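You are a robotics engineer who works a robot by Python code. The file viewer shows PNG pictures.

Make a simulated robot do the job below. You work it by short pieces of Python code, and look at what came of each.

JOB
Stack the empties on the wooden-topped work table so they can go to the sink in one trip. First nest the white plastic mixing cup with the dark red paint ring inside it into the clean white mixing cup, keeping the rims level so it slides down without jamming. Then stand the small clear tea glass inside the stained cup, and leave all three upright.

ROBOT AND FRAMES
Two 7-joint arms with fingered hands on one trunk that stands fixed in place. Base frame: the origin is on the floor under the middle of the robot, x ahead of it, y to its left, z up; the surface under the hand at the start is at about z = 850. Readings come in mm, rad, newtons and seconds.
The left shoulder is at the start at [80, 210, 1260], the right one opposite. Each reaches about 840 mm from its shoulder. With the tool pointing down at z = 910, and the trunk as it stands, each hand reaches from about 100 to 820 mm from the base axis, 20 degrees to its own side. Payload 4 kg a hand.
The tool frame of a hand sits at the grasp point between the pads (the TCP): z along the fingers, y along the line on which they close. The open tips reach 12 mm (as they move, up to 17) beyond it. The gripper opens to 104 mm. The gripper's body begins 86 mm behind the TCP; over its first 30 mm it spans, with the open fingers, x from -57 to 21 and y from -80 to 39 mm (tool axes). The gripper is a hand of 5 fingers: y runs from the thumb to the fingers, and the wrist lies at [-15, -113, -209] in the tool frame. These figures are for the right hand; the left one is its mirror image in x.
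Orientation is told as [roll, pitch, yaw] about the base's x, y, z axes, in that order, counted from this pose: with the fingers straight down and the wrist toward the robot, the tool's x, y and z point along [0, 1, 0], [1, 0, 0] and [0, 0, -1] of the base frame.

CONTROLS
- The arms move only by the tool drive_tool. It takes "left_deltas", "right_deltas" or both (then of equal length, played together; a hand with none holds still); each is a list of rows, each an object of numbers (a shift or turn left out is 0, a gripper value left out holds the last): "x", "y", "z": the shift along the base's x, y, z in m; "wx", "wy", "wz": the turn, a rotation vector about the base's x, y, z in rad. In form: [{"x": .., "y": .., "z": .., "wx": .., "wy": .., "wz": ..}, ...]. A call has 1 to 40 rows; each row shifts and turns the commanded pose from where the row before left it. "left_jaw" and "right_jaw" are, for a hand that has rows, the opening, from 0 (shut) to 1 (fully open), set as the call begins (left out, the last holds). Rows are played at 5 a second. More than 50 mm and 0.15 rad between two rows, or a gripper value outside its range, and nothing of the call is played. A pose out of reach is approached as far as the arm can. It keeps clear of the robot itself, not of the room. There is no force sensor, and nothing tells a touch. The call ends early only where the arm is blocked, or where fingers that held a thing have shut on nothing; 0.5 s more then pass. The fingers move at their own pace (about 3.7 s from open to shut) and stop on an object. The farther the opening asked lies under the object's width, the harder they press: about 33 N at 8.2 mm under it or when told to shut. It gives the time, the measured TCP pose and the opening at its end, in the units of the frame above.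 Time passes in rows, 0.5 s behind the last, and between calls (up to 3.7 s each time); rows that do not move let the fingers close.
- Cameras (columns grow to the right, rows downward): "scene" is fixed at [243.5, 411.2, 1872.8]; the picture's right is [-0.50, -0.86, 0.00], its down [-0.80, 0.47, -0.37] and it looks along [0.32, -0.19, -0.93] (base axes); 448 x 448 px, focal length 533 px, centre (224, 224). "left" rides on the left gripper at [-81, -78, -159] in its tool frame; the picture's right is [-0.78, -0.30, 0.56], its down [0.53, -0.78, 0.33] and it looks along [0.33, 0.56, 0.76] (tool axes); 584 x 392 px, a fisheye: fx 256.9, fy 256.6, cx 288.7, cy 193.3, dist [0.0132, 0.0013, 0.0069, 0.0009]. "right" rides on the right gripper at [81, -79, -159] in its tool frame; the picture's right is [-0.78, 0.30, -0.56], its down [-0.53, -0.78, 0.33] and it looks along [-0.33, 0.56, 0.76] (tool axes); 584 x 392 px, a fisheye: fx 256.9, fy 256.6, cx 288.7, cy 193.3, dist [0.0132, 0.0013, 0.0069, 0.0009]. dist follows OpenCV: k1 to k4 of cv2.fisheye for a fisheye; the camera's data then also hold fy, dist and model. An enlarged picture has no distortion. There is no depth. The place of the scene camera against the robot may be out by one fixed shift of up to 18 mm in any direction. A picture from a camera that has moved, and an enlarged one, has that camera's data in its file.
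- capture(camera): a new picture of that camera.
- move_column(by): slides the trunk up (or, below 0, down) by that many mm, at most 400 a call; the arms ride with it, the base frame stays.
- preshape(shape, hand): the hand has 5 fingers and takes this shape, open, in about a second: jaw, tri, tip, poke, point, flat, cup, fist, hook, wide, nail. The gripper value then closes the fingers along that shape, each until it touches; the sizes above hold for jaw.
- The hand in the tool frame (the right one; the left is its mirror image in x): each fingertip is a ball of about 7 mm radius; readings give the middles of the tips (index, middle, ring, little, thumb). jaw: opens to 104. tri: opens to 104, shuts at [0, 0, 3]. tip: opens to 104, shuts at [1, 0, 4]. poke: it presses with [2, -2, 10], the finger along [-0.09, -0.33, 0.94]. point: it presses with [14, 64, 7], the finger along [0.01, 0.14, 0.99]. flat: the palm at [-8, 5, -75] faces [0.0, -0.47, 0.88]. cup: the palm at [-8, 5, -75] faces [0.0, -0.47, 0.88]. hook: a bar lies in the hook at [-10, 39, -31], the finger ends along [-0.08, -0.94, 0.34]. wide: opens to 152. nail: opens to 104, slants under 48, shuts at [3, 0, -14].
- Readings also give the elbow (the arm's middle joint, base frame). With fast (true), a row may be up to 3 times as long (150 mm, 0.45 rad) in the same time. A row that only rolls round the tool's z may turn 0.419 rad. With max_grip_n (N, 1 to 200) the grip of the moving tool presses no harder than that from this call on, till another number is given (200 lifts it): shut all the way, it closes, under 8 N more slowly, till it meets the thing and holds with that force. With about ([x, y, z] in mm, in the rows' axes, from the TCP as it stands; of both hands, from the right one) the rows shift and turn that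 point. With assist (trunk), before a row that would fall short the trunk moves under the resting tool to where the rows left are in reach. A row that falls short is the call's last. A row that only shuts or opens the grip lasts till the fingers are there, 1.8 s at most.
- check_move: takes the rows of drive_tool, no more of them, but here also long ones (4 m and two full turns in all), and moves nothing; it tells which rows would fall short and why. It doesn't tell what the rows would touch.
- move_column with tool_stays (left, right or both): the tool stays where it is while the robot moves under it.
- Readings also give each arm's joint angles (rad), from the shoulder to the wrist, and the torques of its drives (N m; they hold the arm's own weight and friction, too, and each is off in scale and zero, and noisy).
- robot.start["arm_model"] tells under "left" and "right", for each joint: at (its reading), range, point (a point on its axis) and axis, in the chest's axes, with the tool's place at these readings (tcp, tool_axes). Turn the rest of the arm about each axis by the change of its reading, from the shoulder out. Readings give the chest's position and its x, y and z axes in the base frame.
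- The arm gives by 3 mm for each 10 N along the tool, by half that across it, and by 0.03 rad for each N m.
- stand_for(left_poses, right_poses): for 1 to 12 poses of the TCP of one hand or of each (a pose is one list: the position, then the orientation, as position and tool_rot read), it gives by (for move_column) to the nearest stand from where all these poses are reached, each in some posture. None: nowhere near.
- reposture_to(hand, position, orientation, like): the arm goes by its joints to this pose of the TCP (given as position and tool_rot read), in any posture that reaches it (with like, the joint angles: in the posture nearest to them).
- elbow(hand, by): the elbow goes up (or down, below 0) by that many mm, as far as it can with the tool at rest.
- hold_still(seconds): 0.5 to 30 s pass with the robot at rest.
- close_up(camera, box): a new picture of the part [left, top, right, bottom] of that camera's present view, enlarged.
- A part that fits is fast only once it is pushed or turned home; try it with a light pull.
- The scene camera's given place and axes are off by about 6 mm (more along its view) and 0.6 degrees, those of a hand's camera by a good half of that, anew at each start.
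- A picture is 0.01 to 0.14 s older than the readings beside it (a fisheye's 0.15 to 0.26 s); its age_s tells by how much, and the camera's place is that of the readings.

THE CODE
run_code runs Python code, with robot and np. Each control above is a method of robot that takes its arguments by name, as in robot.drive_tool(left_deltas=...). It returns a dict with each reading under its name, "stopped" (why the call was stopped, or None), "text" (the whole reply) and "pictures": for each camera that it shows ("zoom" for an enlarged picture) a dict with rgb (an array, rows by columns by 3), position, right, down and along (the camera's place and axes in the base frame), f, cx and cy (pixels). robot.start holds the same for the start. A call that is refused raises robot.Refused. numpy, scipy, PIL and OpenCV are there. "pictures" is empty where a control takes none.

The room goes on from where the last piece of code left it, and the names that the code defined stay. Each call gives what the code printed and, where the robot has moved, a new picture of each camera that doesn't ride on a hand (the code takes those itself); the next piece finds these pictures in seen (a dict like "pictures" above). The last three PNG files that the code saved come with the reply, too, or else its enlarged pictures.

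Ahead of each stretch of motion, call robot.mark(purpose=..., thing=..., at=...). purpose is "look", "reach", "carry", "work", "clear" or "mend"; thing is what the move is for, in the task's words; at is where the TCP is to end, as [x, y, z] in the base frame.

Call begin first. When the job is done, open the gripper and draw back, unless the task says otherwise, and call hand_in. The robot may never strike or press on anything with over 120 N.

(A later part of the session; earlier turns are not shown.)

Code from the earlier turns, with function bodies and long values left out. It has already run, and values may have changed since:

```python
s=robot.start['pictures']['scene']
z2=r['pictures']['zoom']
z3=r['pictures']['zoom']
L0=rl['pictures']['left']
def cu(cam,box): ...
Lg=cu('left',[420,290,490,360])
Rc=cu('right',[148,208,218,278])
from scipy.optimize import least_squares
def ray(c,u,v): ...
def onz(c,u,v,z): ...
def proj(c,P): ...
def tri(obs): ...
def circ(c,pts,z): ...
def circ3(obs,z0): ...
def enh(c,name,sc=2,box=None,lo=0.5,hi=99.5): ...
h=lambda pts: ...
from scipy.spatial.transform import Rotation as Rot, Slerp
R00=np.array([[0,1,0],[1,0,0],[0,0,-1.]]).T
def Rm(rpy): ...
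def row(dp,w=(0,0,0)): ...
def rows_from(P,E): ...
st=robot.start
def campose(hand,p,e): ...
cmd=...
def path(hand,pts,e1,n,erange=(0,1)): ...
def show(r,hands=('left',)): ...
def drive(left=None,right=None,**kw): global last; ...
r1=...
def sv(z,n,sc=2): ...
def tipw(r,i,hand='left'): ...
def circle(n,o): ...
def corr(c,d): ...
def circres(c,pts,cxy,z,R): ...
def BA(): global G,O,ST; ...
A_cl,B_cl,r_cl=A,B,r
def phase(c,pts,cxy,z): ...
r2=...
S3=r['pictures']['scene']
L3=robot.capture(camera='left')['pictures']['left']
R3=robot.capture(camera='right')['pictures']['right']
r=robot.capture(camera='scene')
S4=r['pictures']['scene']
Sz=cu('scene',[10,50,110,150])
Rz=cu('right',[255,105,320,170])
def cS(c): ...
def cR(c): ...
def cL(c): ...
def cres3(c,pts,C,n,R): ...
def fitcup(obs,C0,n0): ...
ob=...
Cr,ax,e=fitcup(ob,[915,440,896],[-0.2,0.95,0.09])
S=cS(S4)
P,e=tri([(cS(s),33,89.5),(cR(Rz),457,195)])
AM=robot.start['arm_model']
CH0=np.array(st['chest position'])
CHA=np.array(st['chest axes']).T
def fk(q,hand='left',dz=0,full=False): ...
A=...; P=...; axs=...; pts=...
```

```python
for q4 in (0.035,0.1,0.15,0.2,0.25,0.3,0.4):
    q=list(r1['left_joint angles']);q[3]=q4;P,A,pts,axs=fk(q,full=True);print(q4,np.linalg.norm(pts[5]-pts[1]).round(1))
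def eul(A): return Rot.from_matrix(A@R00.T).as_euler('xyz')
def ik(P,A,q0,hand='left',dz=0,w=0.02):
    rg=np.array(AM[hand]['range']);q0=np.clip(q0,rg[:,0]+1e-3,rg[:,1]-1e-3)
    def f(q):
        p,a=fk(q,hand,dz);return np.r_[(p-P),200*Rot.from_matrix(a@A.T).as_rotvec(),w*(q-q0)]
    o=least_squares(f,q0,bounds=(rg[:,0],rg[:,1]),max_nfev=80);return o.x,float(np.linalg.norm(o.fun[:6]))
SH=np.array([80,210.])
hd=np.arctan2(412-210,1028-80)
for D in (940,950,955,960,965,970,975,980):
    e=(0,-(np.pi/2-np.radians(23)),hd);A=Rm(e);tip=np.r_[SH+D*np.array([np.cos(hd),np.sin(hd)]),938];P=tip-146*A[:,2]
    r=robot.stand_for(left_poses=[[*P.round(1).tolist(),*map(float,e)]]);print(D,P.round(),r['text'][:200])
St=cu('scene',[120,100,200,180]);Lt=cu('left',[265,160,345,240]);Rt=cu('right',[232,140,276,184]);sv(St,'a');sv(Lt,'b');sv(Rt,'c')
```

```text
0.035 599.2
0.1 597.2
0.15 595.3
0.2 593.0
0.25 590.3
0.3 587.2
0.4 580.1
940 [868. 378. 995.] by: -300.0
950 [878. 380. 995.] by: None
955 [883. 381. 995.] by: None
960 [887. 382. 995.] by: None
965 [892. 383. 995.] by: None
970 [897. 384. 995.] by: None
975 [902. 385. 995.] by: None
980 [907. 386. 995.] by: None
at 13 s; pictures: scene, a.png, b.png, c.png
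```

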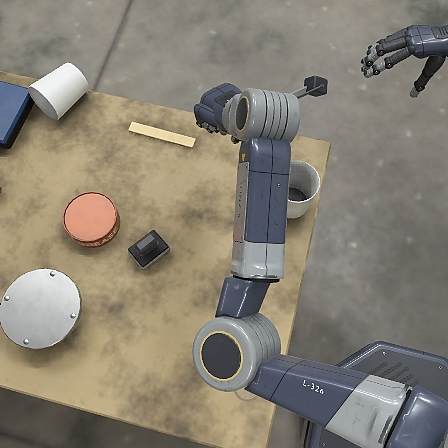

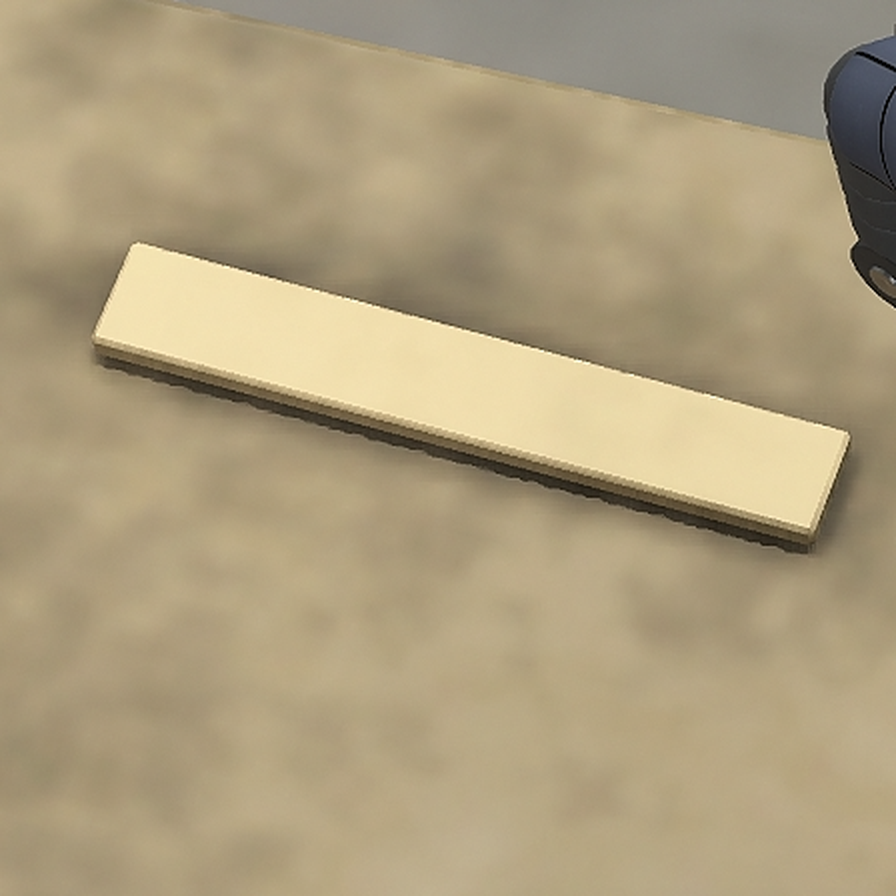

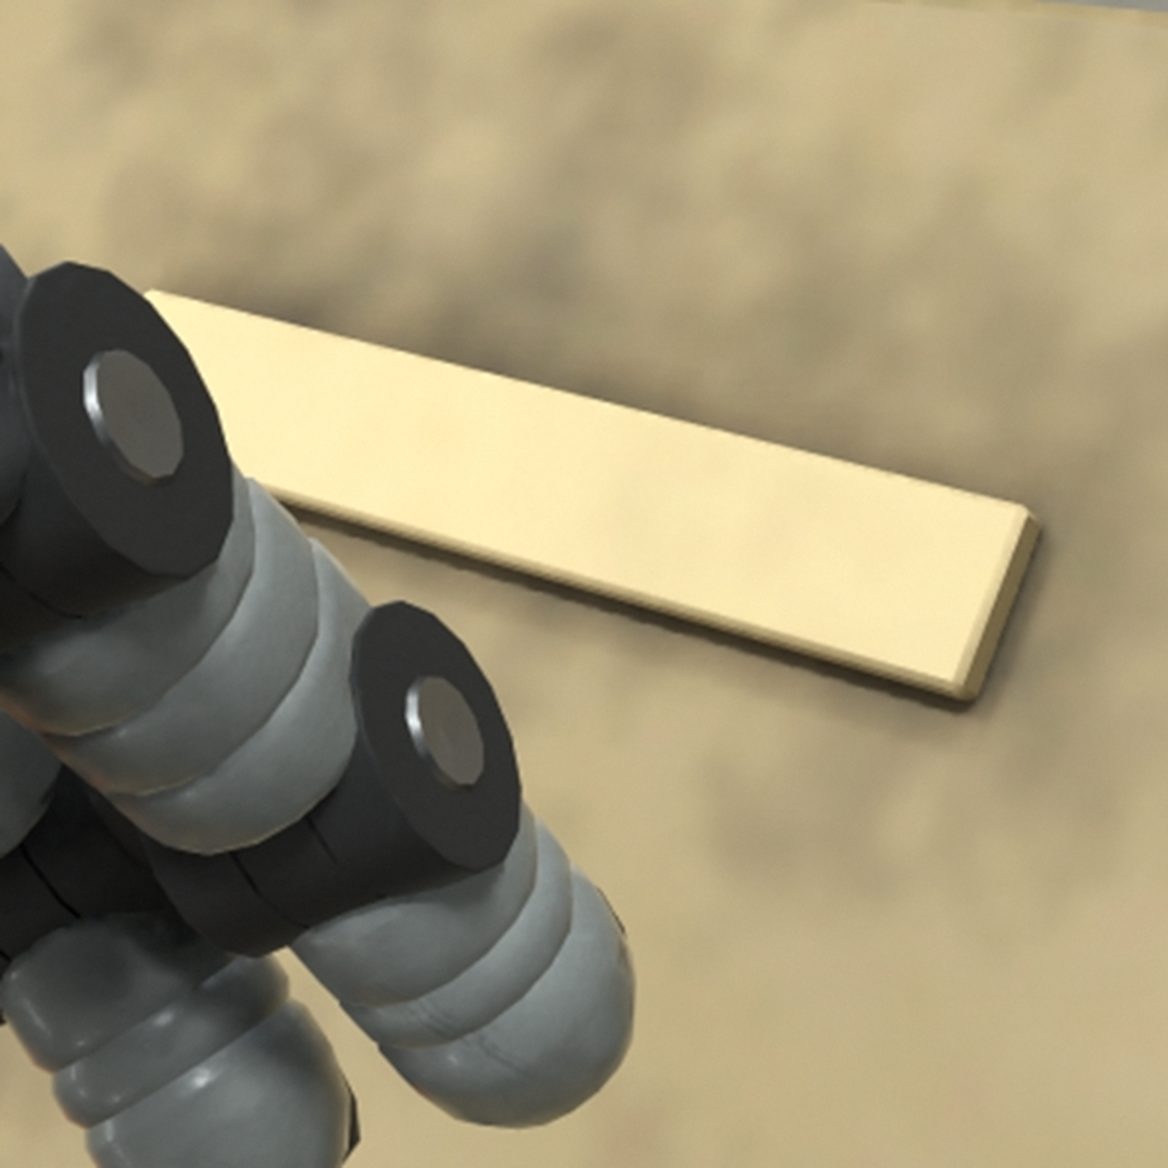

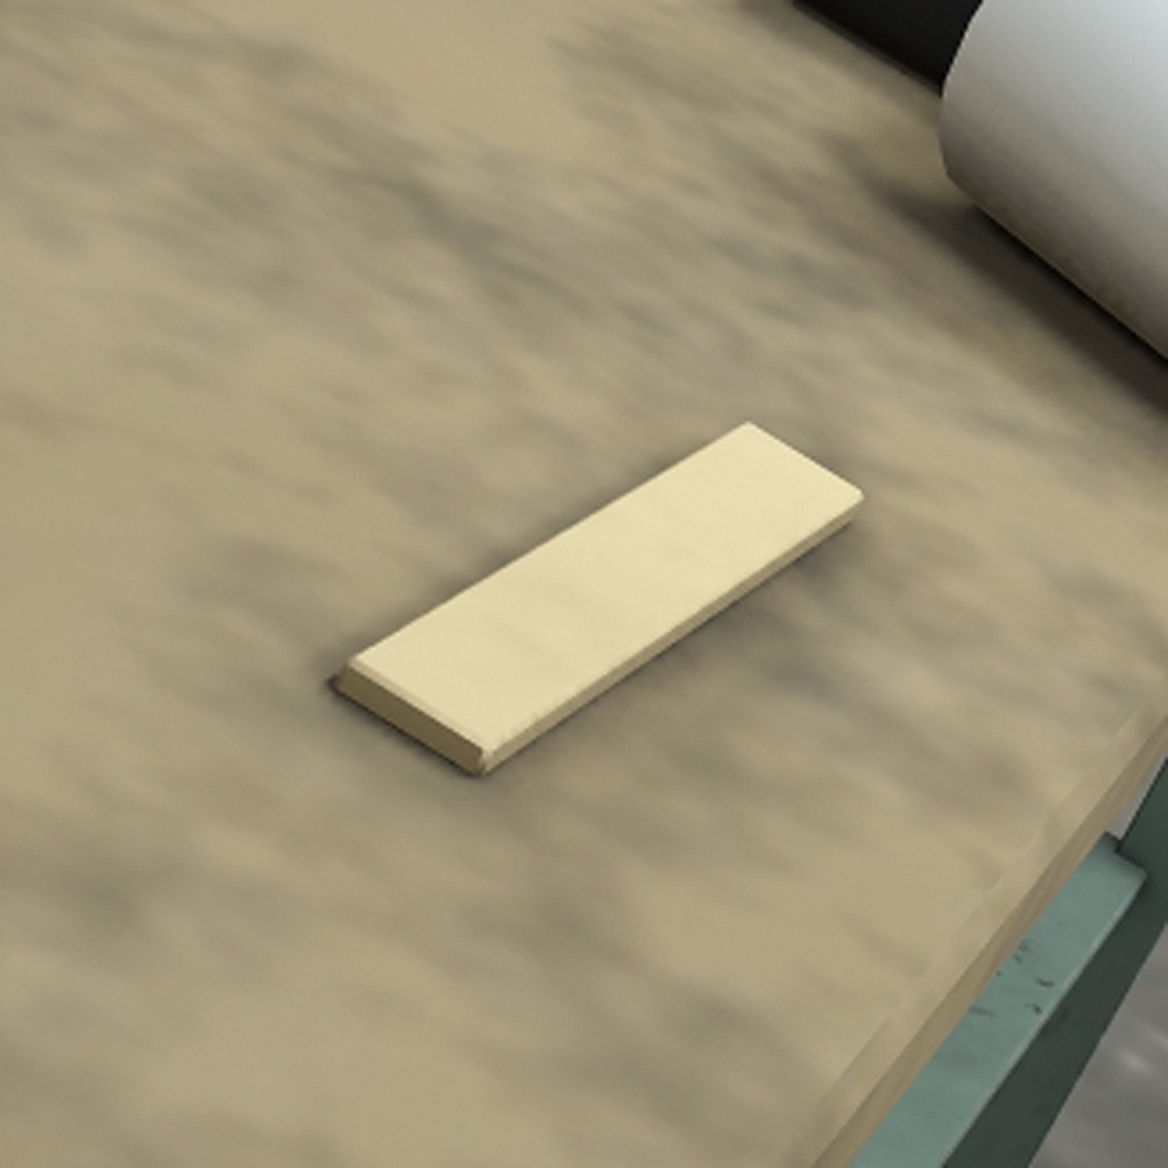

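```python
cmd['left']=[np.array(r2['left_position'],float),np.array(r2['left_tool_rot'],float)]
WT=np.array([15,-113.5,-209.2])
e=(0,-(np.pi/2-np.radians(23)),hd);A=Rm(e);dirn=np.array([np.cos(hd)*np.cos(.09),np.sin(hd)*np.cos(.09),-np.sin(.09)])
for Dw in (570,580,585,590,595,600,620):
    W=np.r_[SH,1261]+Dw*dirn;P=W-A@WT;P0=np.r_[SH,1261]+540*dirn-A@WT
    print(Dw,P.round(),robot.check_move(left_deltas=rows_from([cmd['left'][0],P0,P],[cmd['left'][1],e,e]))['text'])
for obs in ([(cS(St),425.5,216.5),(cL(Lt),515,255),(cR(Rt),244,379)],[(cS(St),406,265),(cL(Lt),481,342),(cR(Rt),174,330)],[(cS(St),67.5,120.5),(cL(Lt),75,144.5),(cR(Rt),432,248)],[(cS(St),46.5,168),(cR(Rt),374.5,210.5)]):
    print(tri(obs),[onz(*o,855).round(1) for o in obs])
```

```text
570 [ 870.  363. 1233.] every row is in reach
left fingertips at the last pose, as now bent (base frame): [[878.0, 356.0, 1233.0], [875.0, 374.0, 1237.0], [812.0, 377.0, 1246.0], [804.0, 387.0, 1248.0], [869.0, 362.0, 1218.0]]
580 [ 880.  365. 1232.] every row is in reach
left fingertips at the last pose, as now bent (base frame): [[887.0, 358.0, 1232.0], [885.0, 376.0, 1236.0], [822.0, 379.0, 1245.0], [814.0, 389.0, 1247.0], [878.0, 364.0, 1217.0]]
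585 [ 885.  366. 1231.] every row is in reach
left fingertips at the last pose, as now bent (base frame): [[892.0, 359.0, 1232.0], [890.0, 377.0, 1235.0], [827.0, 380.0, 1245.0], [819.0, 390.0, 1246.0], [883.0, 365.0, 1216.0]]
590 [ 890.  367. 1231.] every row is in reach
left fingertips at the last pose, as now bent (base frame): [[897.0, 360.0, 1231.0], [895.0, 378.0, 1235.0], [832.0, 381.0, 1244.0], [824.0, 391.0, 1246.0], [888.0, 366.0, 1216.0]]
595 [ 894.  368. 1230.] every row is in reach
left fingertips at the last pose, as now bent (base frame): [[902.0, 361.0, 1231.0], [900.0, 379.0, 1234.0], [837.0, 382.0, 1244.0], [828.0, 392.0, 1245.0], [893.0, 367.0, 1216.0]]
600 [ 899.  369. 1230.] every row is in reach
left fingertips at the last pose, as now bent (base frame): [[907.0, 362.0, 1230.0], [905.0, 380.0, 1234.0], [842.0, 383.0, 1244.0], [833.0, 394.0, 1245.0], [898.0, 369.0, 1215.0]]
620 [ 919.  373. 1228.] left hand would fall short: row 2 (row 2: joint 4 at its end (1 is at the shoulder); short by 20.0 mm and 0.0 rad; no clear posture reaches the last pose from here; with assist the robot looks for a place from which the rows are in reach)
left fingertips at the last pose, as now bent (base frame): [[926.0, 366.0, 1228.0], [924.0, 384.0, 1232.0], [861.0, 387.0, 1242.0], [853.0, 398.0, 1243.0], [917.0, 373.0, 1213.0]]
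(array([799.4616616 , 177.2260968 , 854.65621606]), [0.7, 0.9, 0.4]) [array([799.6, 176.7, 855. ]), array([798.8, 178. , 855. ]), array([799. , 176.1, 855. ])]
(array([783.73866466, 194.19451425, 856.06111573]), [0.4, 0.5, 0.2]) [array([784.7, 193.7, 855. ]), array([783.9, 194.8, 855. ]), array([784.8, 195.8, 855. ])]
(array([909.17912291, 277.45573128, 855.67846614]), [0.3, 0.6, 0.3]) [array([909.9, 277.1, 855. ]), array([909.3, 278.1, 855. ]), array([910.4, 278.7, 855. ])]
(array([893.75747515, 294.17530782, 856.39850294]), [0.0, 0.0]) [array([894.6, 294. , 855. ]), array([895.8, 297.2, 855. ])]
at 13 s; pictures: scene
```

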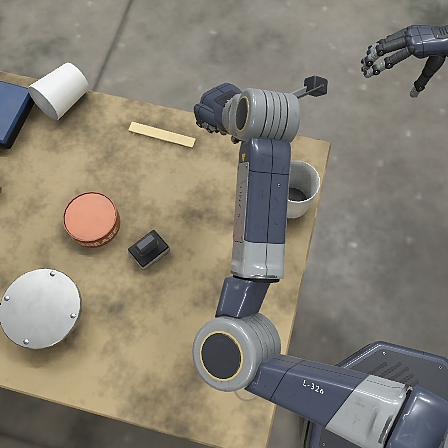

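```python
def frame(z,y):
    z=np.array(z,float);z/=np.linalg.norm(z);y=np.array(y,float);y-=z*(y@z);y/=np.linalg.norm(y);return np.c_[np.cross(y,z),y,z]
def hv(hdg,slope=0): 
    a,b=np.radians(hdg),np.radians(slope);return np.array([np.cos(a)*np.cos(b),np.sin(a)*np.cos(b),-np.sin(b)])
# near edge from the pictures
E_=[onz(cS(z2),u,v,851) for u,v in ((366,14),(278,447))]+[onz(cS(z3),u,v,851) for u,v in ((447,78),(370,447))]+[onz(corr(Lg,G['L']+ST['L0']),u,v,851) for u,v in ((477,0),(377,583))]+[onz(corr(Rc,G['R']+ST['R0']),u,v,851) for u,v in ((583,420),(122,583))]
print(np.round(E_,1))
rng=np.random.default_rng(0);rg=np.array(AM['left']['range'])
CAM=np.array([-81,-78,-159.])
for P,hdg in (((415,130,853),42),((415,130,853),20),((470,75,853),30)):
    A=frame(hv(hdg),[0,0,-1]);print(P,hdg,'cam',(P+A@CAM).round(),'wrist',(P+A@WT).round())
    sols=[]
    for k in range(14):
        q,e=ik(np.array(P,float),A,rng.uniform(rg[:,0],rg[:,1]))
        if e<0.5: sols.append((fk(q,full=True)[2][3].round().tolist(),q.round(2).tolist()))
    for s_ in sorted(sols,key=lambda t:t[0][2]): print('  ',s_)
```

```text
[[641.6 -72.9 851. ]
 [477.1  88.6 851. ]
 [304.4 262.9 851. ]
 [220.5 346.  851. ]
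 [335.5 231.8 851. ]
 [190.1 375.8 851. ]
 [586.3 -16.6 851. ]
 [499.6  72.9 851. ]]
(415, 130, 853) 42 cam [243.  84. 931.] wrist [270. -21. 966.]
   ([57.0, 192.0, 961.0], [-1.82, 0.11, 1.04, 1.46, 2.12, 1.51, 1.58])
   ([105.0, 231.0, 962.0], [0.11, 0.12, -1.1, 1.46, -0.81, -1.66, -1.44])
   ([42.0, 176.0, 964.0], [1.13, -0.18, -1.84, 1.46, 2.05, 1.45, 1.55])
   ([-12.0, 78.0, 1006.0], [1.09, -0.55, -1.38, 1.46, -1.49, -1.09, -1.7])
   ([24.0, -58.0, 1136.0], [1.42, -1.1, -0.91, 1.46, 0.73, 0.52, 1.75])
   ([29.0, -61.0, 1142.0], [1.44, -1.12, -0.89, 1.46, -2.48, -0.51, -1.35])
   ([40.0, -68.0, 1155.0], [-1.66, 1.17, 2.3, 1.47, -2.63, -0.47, -1.25])
   ([363.0, 187.0, 1162.0], [-0.13, 1.19, -2.33, 1.46, -2.38, 1.69, 2.78])
   ([366.0, 169.0, 1178.0], [-0.19, 1.24, -2.39, 1.46, -2.29, 1.63, 2.83])
   ([114.0, -85.0, 1215.0], [-1.42, 1.36, 2.57, 1.46, -0.44, 0.46, 2.57])
(415, 130, 853) 20 cam [238. 152. 931.] wrist [224.  44. 966.]
   ([42.0, 284.0, 972.0], [-1.15, -0.21, 0.23, 1.7, -0.87, -1.28, -1.69])
   ([-39.0, 189.0, 985.0], [0.3, -0.37, -0.82, 1.7, 2.02, 0.94, 1.21])
   ([-67.0, 85.0, 1030.0], [0.79, -0.66, -0.92, 1.7, 1.82, 0.59, 1.03])
   ([-6.0, -50.0, 1136.0], [-1.84, 1.1, 2.42, 1.7, 0.68, 0.01, 1.64])
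   ([-5.0, -51.0, 1138.0], [-1.84, 1.1, 2.42, 1.7, 0.3, 0.01, 2.02])
   ([-5.0, -51.0, 1138.0], [1.31, -1.1, -0.72, 1.7, -2.86, -0.01, -1.11])
   ([-3.0, -52.0, 1139.0], [1.31, -1.11, -0.72, 1.7, -0.51, 0.01, 2.81])
   ([-3.0, -52.0, 1139.0], [-1.83, 1.11, 2.42, 1.7, 2.6, -0.01, -0.3])
   ([-2.0, -53.0, 1140.0], [-1.83, 1.11, 2.42, 1.7, 2.5, -0.01, -0.2])
   ([-2.0, -53.0, 1140.0], [-1.83, 1.11, 2.42, 1.7, 2.54, -0.01, -0.23])
   ([-0.0, -54.0, 1141.0], [-1.82, 1.11, 2.43, 1.7, -0.98, 0.02, -3.0])
   ([3.0, -56.0, 1144.0], [-1.81, 1.12, 2.44, 1.7, 1.9, -0.03, 0.38])
   ([13.0, -62.0, 1153.0], [1.38, -1.15, -0.68, 1.7, 1.69, -0.08, 0.56])
(470, 75, 853) 30 cam [292.  66. 931.] wrist [296. -43. 966.]
   ([31.0, 98.0, 986.0], [1.32, -0.43, -1.76, 1.35, -1.32, -1.07, -1.8])
   ([16.0, -16.0, 1073.0], [1.38, -0.87, -1.23, 1.35, -1.92, -0.63, -1.77])
   ([19.0, -24.0, 1081.0], [-1.75, 0.91, 1.95, 1.35, -1.98, -0.59, -1.75])
   ([25.0, -35.0, 1095.0], [-1.72, 0.96, 2.0, 1.35, 1.05, 0.54, 1.44])
   ([34.0, -48.0, 1114.0], [1.46, -1.03, -1.06, 1.35, -2.27, -0.48, -1.61])
   ([46.0, -60.0, 1132.0], [1.51, -1.09, -0.99, 1.35, 0.66, 0.43, 1.65])
   ([76.0, -76.0, 1168.0], [-1.53, 1.21, 2.3, 1.35, 0.14, 0.37, 2.02])
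   ([108.0, -83.0, 1198.0], [-1.43, 1.31, 2.44, 1.35, 2.76, -0.38, -0.75])
   ([364.0, 130.0, 1203.0], [-0.32, 1.33, -2.47, 1.35, -2.28, 1.44, 2.7])
   ([118.0, -83.0, 1205.0], [-1.4, 1.33, 2.48, 1.35, -0.51, 0.4, 2.48])
   ([363.0, 125.0, 1207.0], [-0.33, 1.34, -2.49, 1.35, 0.88, -1.42, -0.43])
   ([125.0, -83.0, 1210.0], [-1.38, 1.35, 2.51, 1.35, 2.55, -0.41, -0.61])
at 13 s; pictures: none, as the robot has not moved
```

```python
def rowsM(P,As):
    return [row(np.array(P[i],float)-np.array(P[i-1],float),Rot.from_matrix(As[i]@As[i-1].T).as_rotvec()) for i in range(1,len(P))]
def turn_via(A0,A1,hint):
    w=Rot.from_matrix(A1@A0.T).as_rotvec()
    if w@hint<0: w=w*(1-2*np.pi/np.linalg.norm(w))
    return w
for end in ((425,103),(390,138),(445,83)):
  for hdg in (42,25):
    A0=Rm((0,-0.35,0.2));A1=frame(hv(hdg),[0,0,-1]);w=turn_via(A0,A1,-hv(20,40))
    pe=np.array([*end,853.]);pf=pe+45*hv(42)+[0,0,12]
    A2=Rm((0,-1.17,hd));w2=turn_via(A1,A2,hv(20,10))
    P=[cmd['left'][0],pf,pf+[-20,-20,70]]+[pf+[-20,-20,70]+(pe-35*hv(hdg)+[0,0,30]-pf-[-20,-20,70])*k for k in (.25,.5,.75,1)]+[pe-30*hv(hdg),pe,pe+[0,0,80]-40*hv(hdg)]
    As=[Rm(cmd['left'][1]),A0,A0]+[Rot.from_rotvec(w*k).as_matrix()@A0 for k in (.25,.5,.75,1)]+[A1]*3
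    pl=P[-1]
    for k in (.25,.5,.75,1): P.append(pl+(np.array([780,345,1200])-pl)*k);As.append(Rot.from_rotvec(w2*k).as_matrix()@A1)
    print(end,hdg,robot.check_move(left_deltas=rowsM(P,As))['text'])
```

```text
(425, 103) 42 left hand would fall short: row 5, 6, 7, 8, 9, 10, 11, 12, 13 (row 5: joint 7 at its end (1 is at the shoulder); short by 20.0 mm and 0.873 rad; another posture of the arm reaches the last pose; with assist the robot looks for a place from which the rows are in reach)
left fingertips at the last pose, as now bent (base frame): [[788.0, 338.0, 1201.0], [785.0, 356.0, 1204.0], [722.0, 359.0, 1214.0], [714.0, 369.0, 1215.0], [779.0, 344.0, 1185.0]]
(425, 103) 25 left hand would fall short: row 5, 6, 7, 8, 9, 10, 11, 12, 13 (row 5: the arm would meet the robot's body; short by 12.0 mm and 0.541 rad; another posture of the arm reaches the last pose; with assist the robot looks for a place from which the rows are in reach)
left fingertips at the last pose, as now bent (base frame): [[787.0, 338.0, 1201.0], [785.0, 356.0, 1204.0], [722.0, 359.0, 1214.0], [714.0, 369.0, 1215.0], [778.0, 344.0, 1185.0]]
(390, 138) 42 left hand would fall short: row 4, 5, 6, 7, 8, 9, 10, 11 (row 4: joint 7 at its end (1 is at the shoulder); short by 3.0 mm and 0.052 rad; another posture of the arm reaches the last pose; with assist the robot looks for a place from which the rows are in reach)
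left fingertips at the last pose, as now bent (base frame): [[787.0, 338.0, 1201.0], [785.0, 356.0, 1204.0], [722.0, 359.0, 1214.0], [714.0, 369.0, 1215.0], [778.0, 344.0, 1185.0]]
(390, 138) 25 left hand would fall short: row 5, 6, 7, 8, 9, 10, 11 (row 5: the arm would meet the robot's body; short by 14.0 mm and 0.611 rad; another posture of the arm reaches the last pose; with assist the robot looks for a place from which the rows are in reach)
left fingertips at the last pose, as now bent (base frame): [[788.0, 338.0, 1201.0], [785.0, 356.0, 1204.0], [722.0, 359.0, 1214.0], [714.0, 369.0, 1215.0], [779.0, 344.0, 1185.0]]
(445, 83) 42 left hand would fall short: row 4, 5, 6, 7, 8, 9, 10, 11, 12, 13 (row 4: joint 3, 7 at its end (1 is at the shoulder); short by 3.0 mm and 0.105 rad; another posture of the arm reaches the last pose; with assist the robot looks for a place from which the rows are in reach)
left fingertips at the last pose, as now bent (base frame): [[788.0, 338.0, 1201.0], [785.0, 356.0, 1204.0], [722.0, 359.0, 1214.0], [714.0, 369.0, 1215.0], [779.0, 344.0, 1185.0]]
(445, 83) 25 left hand would fall short: row 5, 6, 7, 8, 9, 10, 11, 12, 13 (row 5: the arm would meet the robot's body; short by 12.0 mm and 0.524 rad; another posture of the arm reaches the last pose; with assist the robot looks for a place from which the rows are in reach)
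left fingertips at the last pose, as now bent (base frame): [[787.0, 338.0, 1201.0], [785.0, 356.0, 1204.0], [722.0, 359.0, 1214.0], [714.0, 369.0, 1215.0], [778.0, 344.0, 1185.0]]
at 13 s; pictures: scene
```

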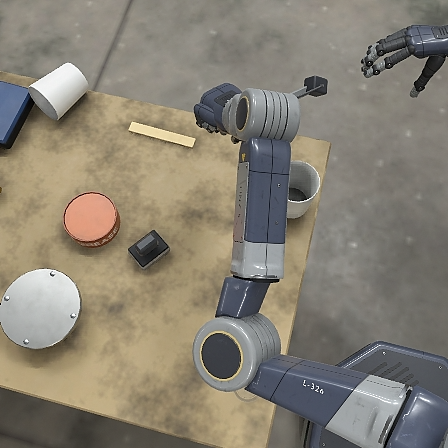

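```python
for dz in (60,200):
 for end,hdg in (((425,103),42),((425,103),15),((560,-40),42)):
    A0=Rm((0,-0.5,0.1));A1=frame(hv(hdg,8),[0,0,1])
    pe=np.array([*end,853.+dz]);pf=pe+45*hv(hdg)+[0,0,12]
    P=[cmd['left'][0],np.array([825,219,865+dz]),pf,pe-30*hv(hdg)+[0,0,50],pe-35*hv(hdg),pe,pe+[0,0,120]-40*hv(hdg)]
    As=[Rm(cmd['left'][1]),A0,A0,frame(hv(hdg,35),[0,0,1]),A1,A1,A1]
    print('L',dz,end,hdg,robot.check_move(left_deltas=rowsM(P,As))['text'].split('\n')[0])
    P=[cmd['right'][0],pe-80*hv(hdg)+[20,-100,60],pe-35*hv(hdg),pe,pe+[0,0,120]-40*hv(hdg)]
    As=[Rm(cmd['right'][1]),frame(hv(hdg,20),[0,0,1]),A1,A1,A1]
    print('R',dz,end,hdg,robot.check_move(right_deltas=rowsM(P,As))['text'].split('\n')[0])
```

```text
L 60 (425, 103) 42 every row is in reach
R 60 (425, 103) 42 every row is in reach
L 60 (425, 103) 15 every row is in reach
R 60 (425, 103) 15 right hand would fall short: row 1, 2, 3, 4 (row 1: the arm would meet the robot's body; short by 10.0 mm and 0.035 rad; another posture of the arm reaches the last pose; with assist the robot looks for a place from which the rows are in reach)
L 60 (560, -40) 42 left hand would fall short: row 3, 4, 5, 6 (row 3: the arm would meet the other arm; short by 25.0 mm and 0.227 rad; another posture of the arm reaches the last pose; with assist the robot looks for a place from which the rows are in reach)
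R 60 (560, -40) 42 every row is in reach
L 200 (425, 103) 42 every row is in reach
R 200 (425, 103) 42 every row is in reach
L 200 (425, 103) 15 every row is in reach
R 200 (425, 103) 15 every row is in reach
L 200 (560, -40) 42 left hand would fall short: row 3, 4, 5, 6 (row 3: the arm would meet the other arm; short by 37.0 mm and 0.349 rad; the last pose is in reach with the trunk moved by -150.0 mm; with assist the robot looks for a place from which the rows are in reach)
R 200 (560, -40) 42 every row is in reach
at 13 s; pictures: scene
```

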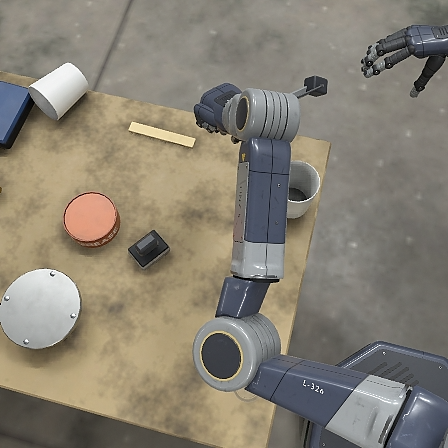

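```python
STICK='wooden stirrer, to roll the fallen stained cup back into reach'
robot.mark(purpose='mend',thing=STICK,at=[765,233,880])
r=robot.preshape(shape='point',hand='left'); show(r)
r=robot.move_column(by=-60); show(r,('left','right'))
DZ=-60
for h_ in cmd: cmd[h_][0]=cmd[h_][0]+[0,0,-60]
ft=np.array(r['left_fingertips'][0]); e=(0,-0.09,0.0)
Pt=np.array([828.6,219.4,855.5+7+12])-Rm(e)@ft; print(Pt)
a=path('left',[Pt+[-15,-5,70],Pt],e,10)
t=robot.check_move(left_deltas=rows_from(*a))['text']; print(t)
tips=[(828.6,219.4,860),(640,235,860),(520,185,860),(460,133,860)]
es=[e,(0,-0.12,0),(0,-0.15,0),(0,-0.15,0)]
print(robot.check_move(left_deltas=rows_from([cmd['left'][0],Pt]+[np.array(p)-Rm(e_)@ft for p,e_ in zip(tips,es)],[cmd['left'][1],e]+es))['text'])
A=cu('right',[170,0,310,140]); sv(A,'a',1.5)
```

```text
t 14.9 stopped None
  left position [657.0, 171.6, 1080.9]
  left tool_rot [0.003, -0.007, -0.007]
  left gripper_width 0.1
  left fingertips [[-14.3, 65.2, -1.8], [10.1, -8.1, -53.0], [24.7, -10.8, -58.1], [38.0, -10.4, -60.0], [-18.2, 33.4, -26.8]]
  left joint angles [0.483, 1.281, -1.028, 1.271, 0.738, -1.415, 0.555]
  left joint torques [-0.57, 13.1, 3.79, 3.09, -0.68, 0.7, -0.05]
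  left elbow [325.0, 358.0, 1165.2]
  chest [3.0, 0.2, 1261.3]
t 16.2 stopped None
  left position [656.6, 170.8, 1019.5]
  left tool_rot [0.003, -0.007, -0.007]
  left gripper_width 95.8
  left fingertips [[-13.6, 62.9, 1.1], [10.3, -8.2, -57.3], [24.6, -10.4, -63.0], [37.2, -9.3, -66.8], [-17.3, 31.3, -27.1]]
  left joint angles [0.483, 1.283, -1.028, 1.271, 0.74, -1.415, 0.555]
  left joint torques [-0.1, 12.48, 3.59, 3.25, -0.74, 0.79, -0.01]
  left elbow [322.6, 357.3, 1102.4]
  right position [628.7, -172.3, 951.2]
  right tool_rot [0.253, -0.5, 0.945]
  right gripper_width 103.5
  right fingertips [[5.5, 58.6, 2.9], [-10.6, 58.8, 4.3], [-27.3, 58.9, 0.5], [-42.5, 57.3, -18.7], [-0.3, -59.4, 1.7]]
  right joint angles [-0.047, 1.044, 0.948, 0.88, 0.396, -1.799, -1.358]
  right joint torques [1.53, 15.72, -2.16, 5.87, 1.47, -0.03, 0.13]
  right elbow [331.8, -181.5, 1039.3]
  chest [3.4, 0.3, 1201.4]
[765.85570669 233.         869.94218726]
every row is in reach
left fingertips at the last pose, as now bent (base frame): [[829.0, 220.0, 874.0], [754.0, 244.0, 925.0], [751.0, 259.0, 930.0], [750.0, 271.0, 934.0], [795.0, 217.0, 898.0]]
every row is in reach
left fingertips at the last pose, as now bent (base frame): [[461.0, 133.0, 859.0], [383.0, 157.0, 905.0], [379.0, 172.0, 911.0], [378.0, 184.0, 915.0], [425.0, 130.0, 881.0]]
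at 16 s; pictures: scene, a.png
```

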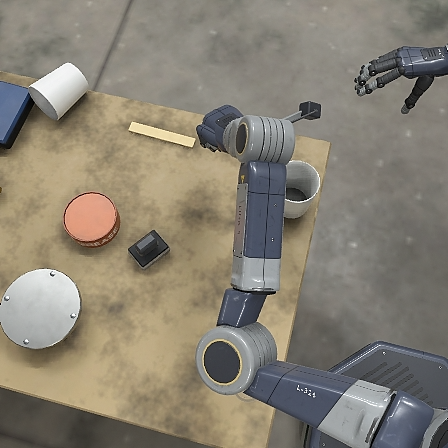

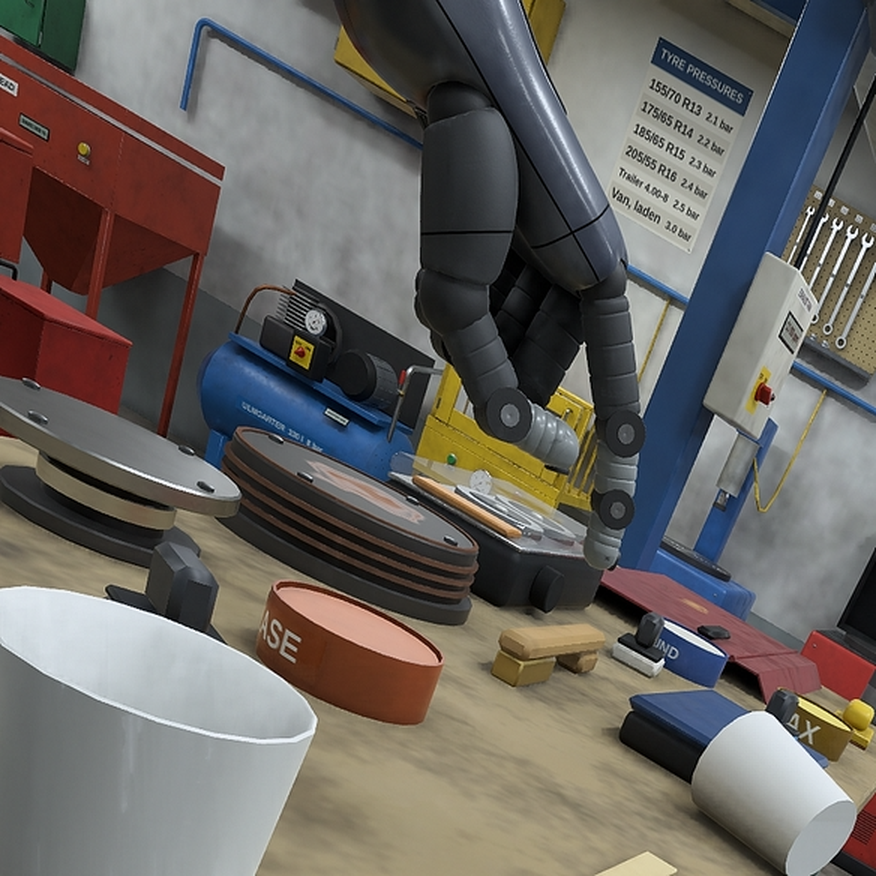

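```python
r=drive(a); print(tipw(r,0))
A=cu('right',[205,105,285,185]); B=cu('left',[230,120,370,260]); sv(A,'a',1.5); sv(B,'b',1.5)
cs=np.array([[799.5,177.2,855.5],[783.7,194.2,855.5],[893.8,294.2,855.5],[909.2,277.5,855.5]])
print((proj(cL(B),cs)*1.5).round(),(proj(cR(A),cs)*1.5).round(),(proj(cR(A),tipw(r,0))*1.5).round(),A['f'])
```

```text
t 18.7 stopped None
  left position [765.5, 233.1, 868.7]
  left tool_rot [0.003, -0.087, -0.003]
  left gripper_width 95.8
  left fingertips [[-13.6, 62.9, 1.1], [10.3, -8.2, -57.3], [24.6, -10.4, -63.0], [37.2, -9.3, -66.8], [-17.3, 31.3, -27.1]]
  left joint angles [0.304, 1.185, -1.012, 0.541, 0.766, -0.775, 0.206]
  left joint torques [-0.81, 15.77, 1.78, 4.21, -0.25, 0.92, -0.09]
  left elbow [336.8, 307.6, 1080.1]
  chest [4.9, 0.5, 1202.2]
[828.22015679 219.31513898 873.02891893]
[[706. 352.]
 [641. 514.]
 [  7. 347.]
 [ 58. 245.]] [[599. 518.]
 [510. 463.]
 [738. 359.]
 [809. 403.]] [[668. 384.]] 1725.7
at 19 s; pictures: scene, a.png, b.png
```

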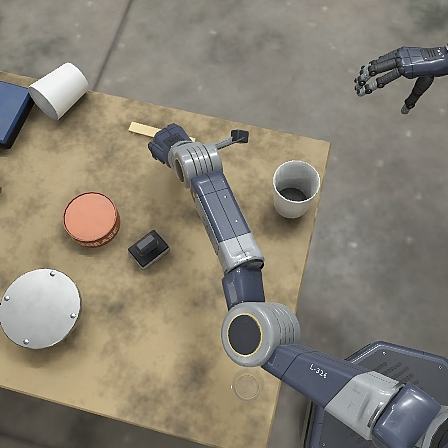

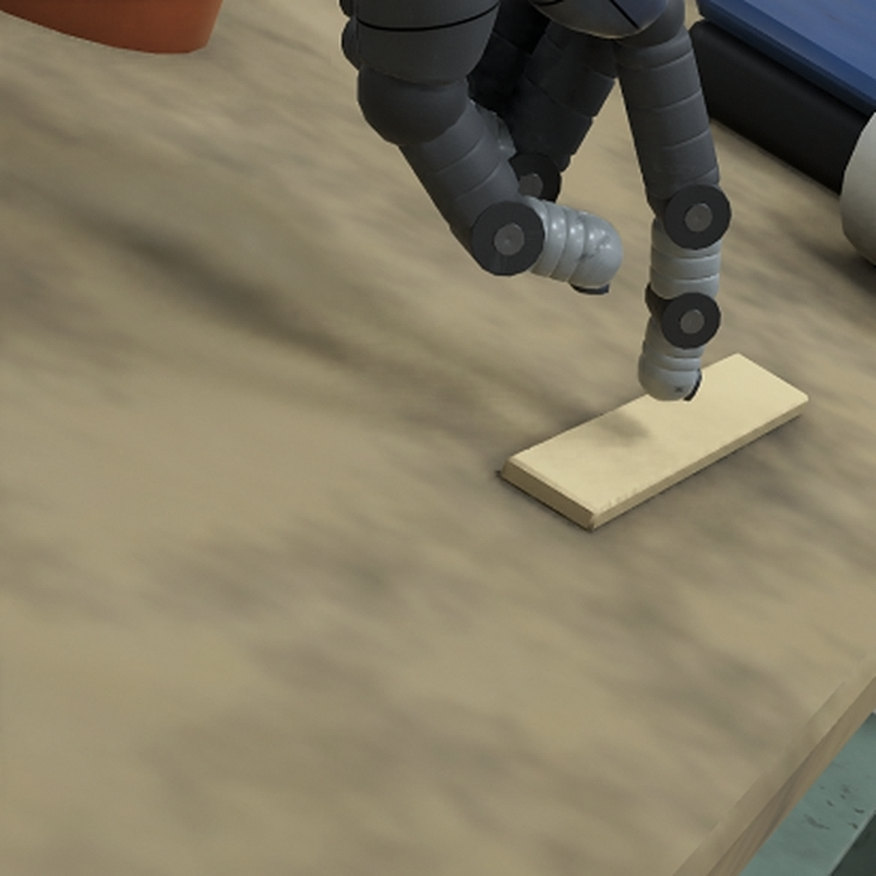

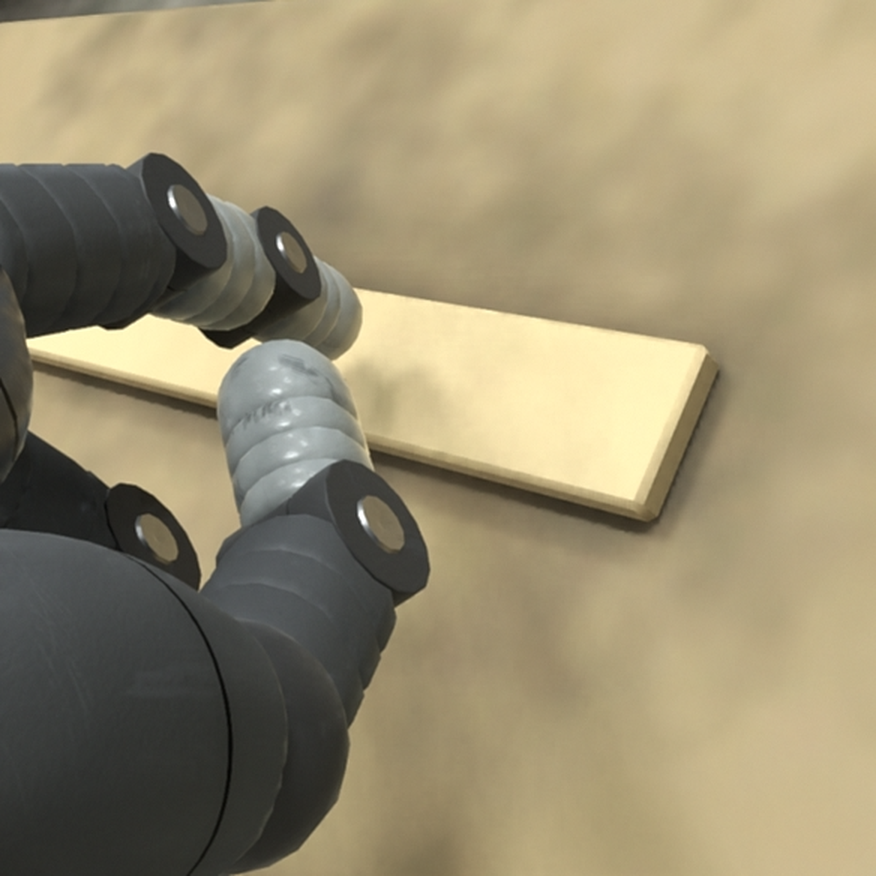

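```python
robot.mark(purpose='mend',thing=STICK,at=[690,238,855])
p0,e0=cmd['left']
P=[p0,p0+[0,0,-7],p0+[0,0,-12],p0+[0,0,-15],p0+[-4,0,-15],p0+[-14,1,-15],p0+[-30,2,-15],p0+[-50,3.5,-15],p0+[-66,4.5,-15],p0+[-75,5,-15]]
r=drive((P,[e0]*len(P))); print(tipw(r,0))
A=cu('right',[180,100,270,190]); B=cu('left',[230,120,370,260]); sv(A,'a',1.5); sv(B,'b',1.5)
```

```text
t 21.0 stopped None
  left position [690.9, 237.7, 856.3]
  left tool_rot [-0.001, -0.097, -0.005]
  left gripper_width 0.3
  left fingertips [[-13.6, 62.9, 1.1], [10.3, -8.2, -57.3], [24.6, -10.4, -63.0], [37.2, -9.3, -66.8], [-17.3, 31.3, -27.1]]
  left joint angles [0.581, 0.984, -1.115, 1.052, 0.581, -0.913, 0.396]
  left joint torques [-0.88, 11.09, 1.87, 3.11, -0.18, -0.01, -0.13]
  left elbow [276.8, 358.2, 1026.0]
  chest [4.1, -0.4, 1201.8]
[753.54074542 223.78553045 861.31044415]
at 21 s; pictures: scene, a.png, b.png
```

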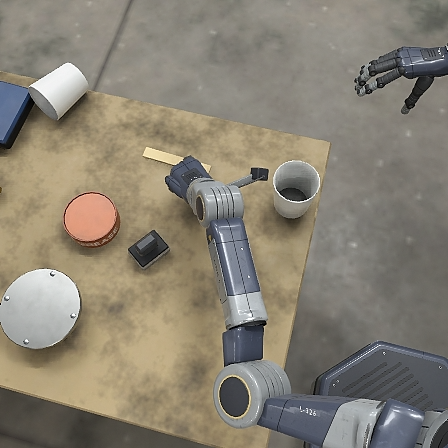

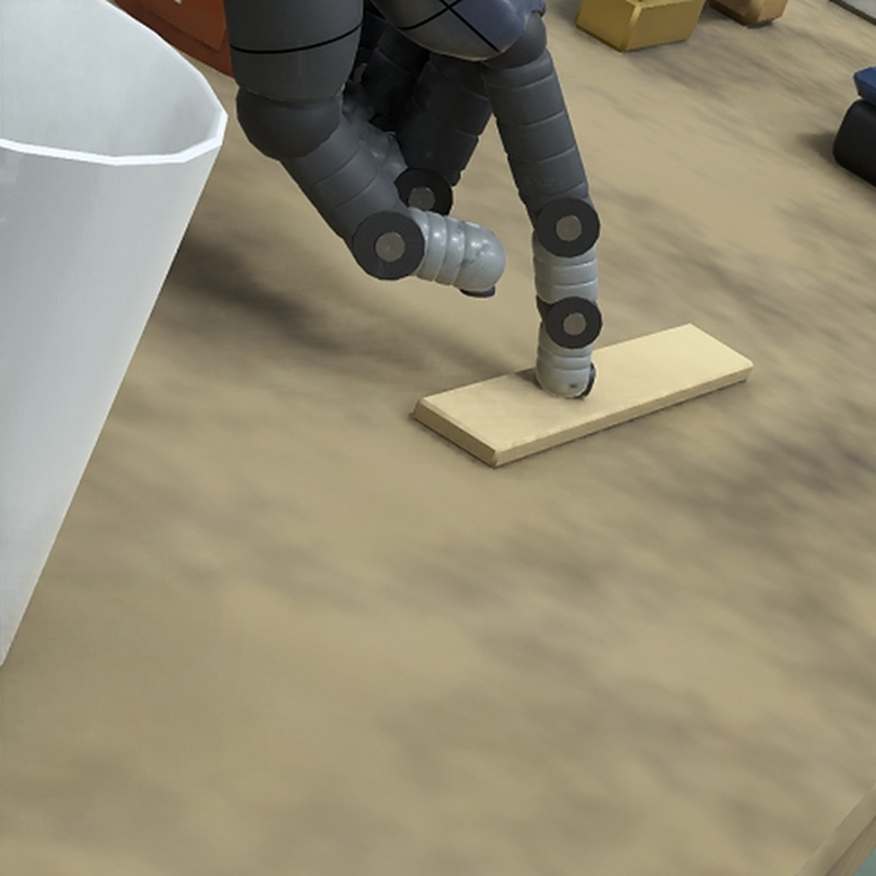

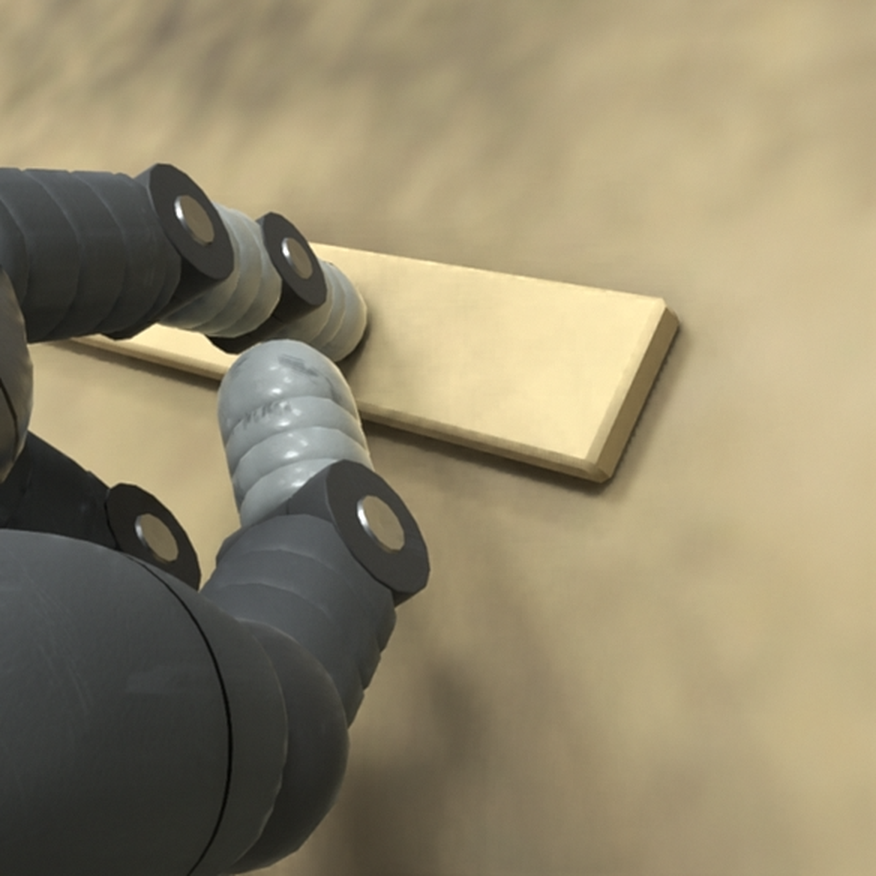

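```python
R5=robot.capture(camera='right')['pictures']['right']; sv(R5,'a',2)
A=cu('scene',[190,300,338,448]); sv(A,'b',2)
print(proj(cR(R5),[r['left_elbow'],(297.5,351.8,935)])*2, proj(cS(A),[r['left_elbow']])*2, A['f']*2/np.linalg.norm(A['position']-r['left_elbow']))
def swivel(r):
    S_=np.array([80,210,r['chest position'][2]]);W=np.array(r['left_position'])+Rm(r['left_tool_rot'])@WT;u=(W-S_)/np.linalg.norm(W-S_);v=np.array(r['left_elbow'])-S_;v-=u*(v@u)
    l=np.cross([0,0,1],u);l/=np.linalg.norm(l);up=np.cross(u,l);return round(float(np.linalg.norm(W-S_))),round(float(np.linalg.norm(v))),round(float(np.degrees(np.arctan2(v@up,v@l))))
for x in (st,r1,r_cl,r2,r): print(swivel(x),x['left_joint angles'])
```

```text
[[104.92277882   1.69452237]
 [103.16467489  89.53311761]] [[386.80909285 565.29291667]] 3.7990357481296746
(390, 229, -57) [1.127, 1.41, -0.475, 1.611, 1.154, -2.014, 0.113]
(568, 103, -38) [0.367, 1.325, -0.96, 0.572, 0.855, -1.019, 0.11]
(578, 90, -39) [0.34, 1.243, -0.946, 0.48, 0.841, -0.89, 0.056]
(463, 194, -35) [0.483, 1.279, -1.028, 1.274, 0.737, -1.415, 0.555]
(502, 168, -39) [0.581, 0.984, -1.115, 1.052, 0.581, -0.913, 0.396]
at 21 s; pictures: a.png, b.png
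```

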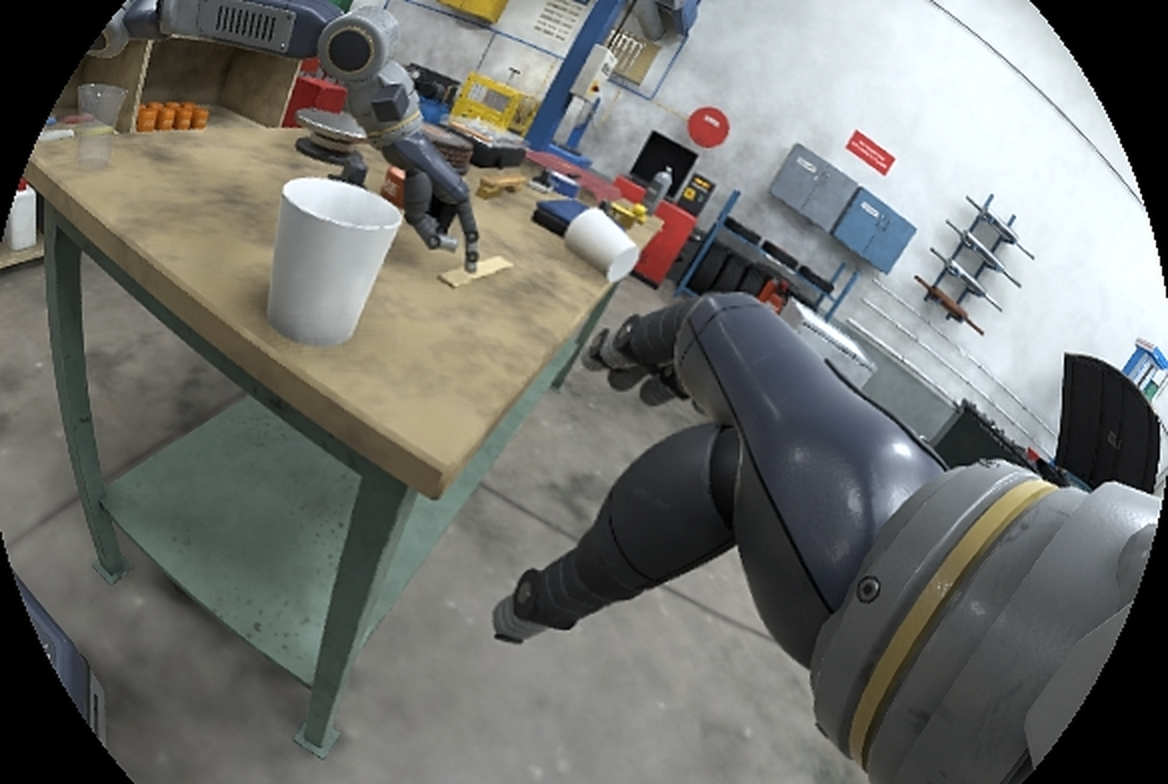

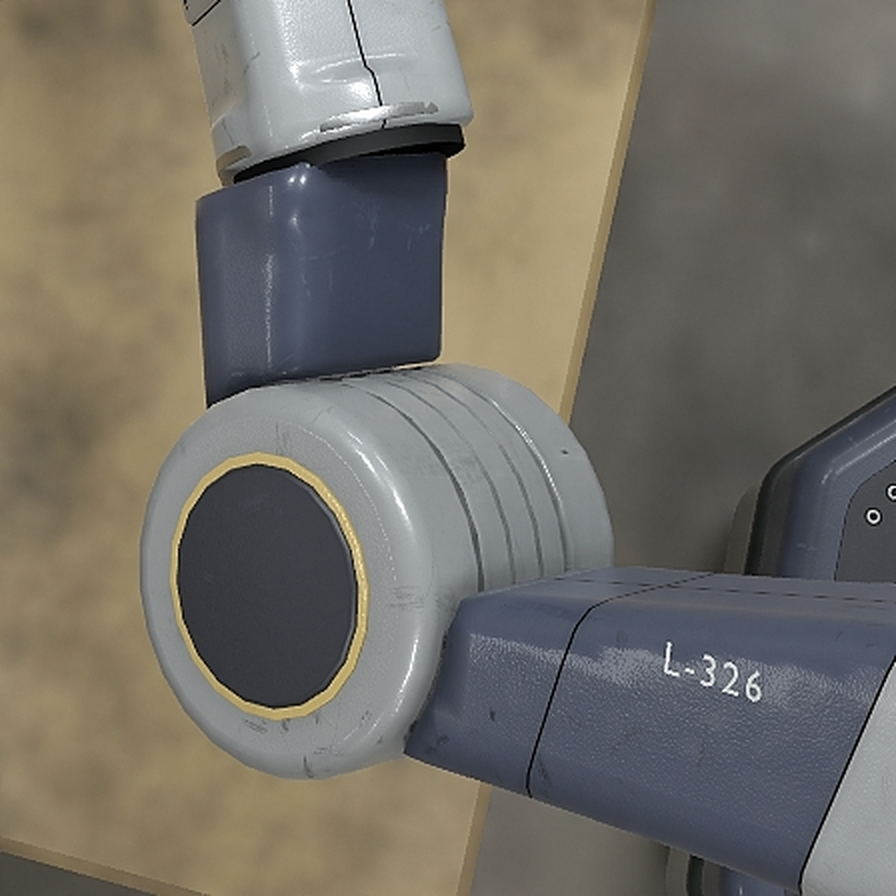

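```python
off=cmd['left'][0]-np.array([753.6,224.4,0]); 
a=path('left',[off+[600,232,0],off+[460,133,0]],None,15)
t=robot.check_move(left_deltas=rows_from(*a))['text']; print(t)
if t.startswith('every row'):
    robot.mark(purpose='mend',thing=STICK,at=a[0][-1].round().tolist())
    r=drive(a); print(tipw(r,0),swivel(r)); r_edge=r
    A=cu('right',[50,70,150,170]); B=cu('left',[230,120,370,260]); C=cu('scene',[210,210,320,320]); sv(A,'a',2); sv(B,'b',2); sv(C,'c',2)
```

```text
every row is in reach
left fingertips at the last pose, as now bent (base frame): [[461.0, 133.0, 859.0], [386.0, 157.0, 910.0], [382.0, 172.0, 915.0], [382.0, 184.0, 919.0], [426.0, 130.0, 883.0]]
t 24.5 stopped None
  left position [397.1, 146.9, 856.7]
  left tool_rot [0.002, -0.098, 0.004]
  left gripper_width 0.3
  left fingertips [[-14.3, 64.0, 0.2], [10.3, -8.2, -57.3], [24.6, -10.4, -63.0], [37.2, -9.3, -66.8], [-17.3, 31.3, -27.1]]
  left joint angles [1.552, 0.487, -2.108, 2.19, -0.065, -1.339, 0.737]
  left joint torques [-0.68, 2.19, 0.51, 5.02, -0.2, 0.28, -0.11]
  left elbow [66.7, 361.2, 943.4]
  chest [2.9, 0.2, 1200.6]
[460.87197321 132.85540346 862.73446271] (240, 275, -59)
at 25 s; pictures: scene, a.png, b.png, c.png
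```

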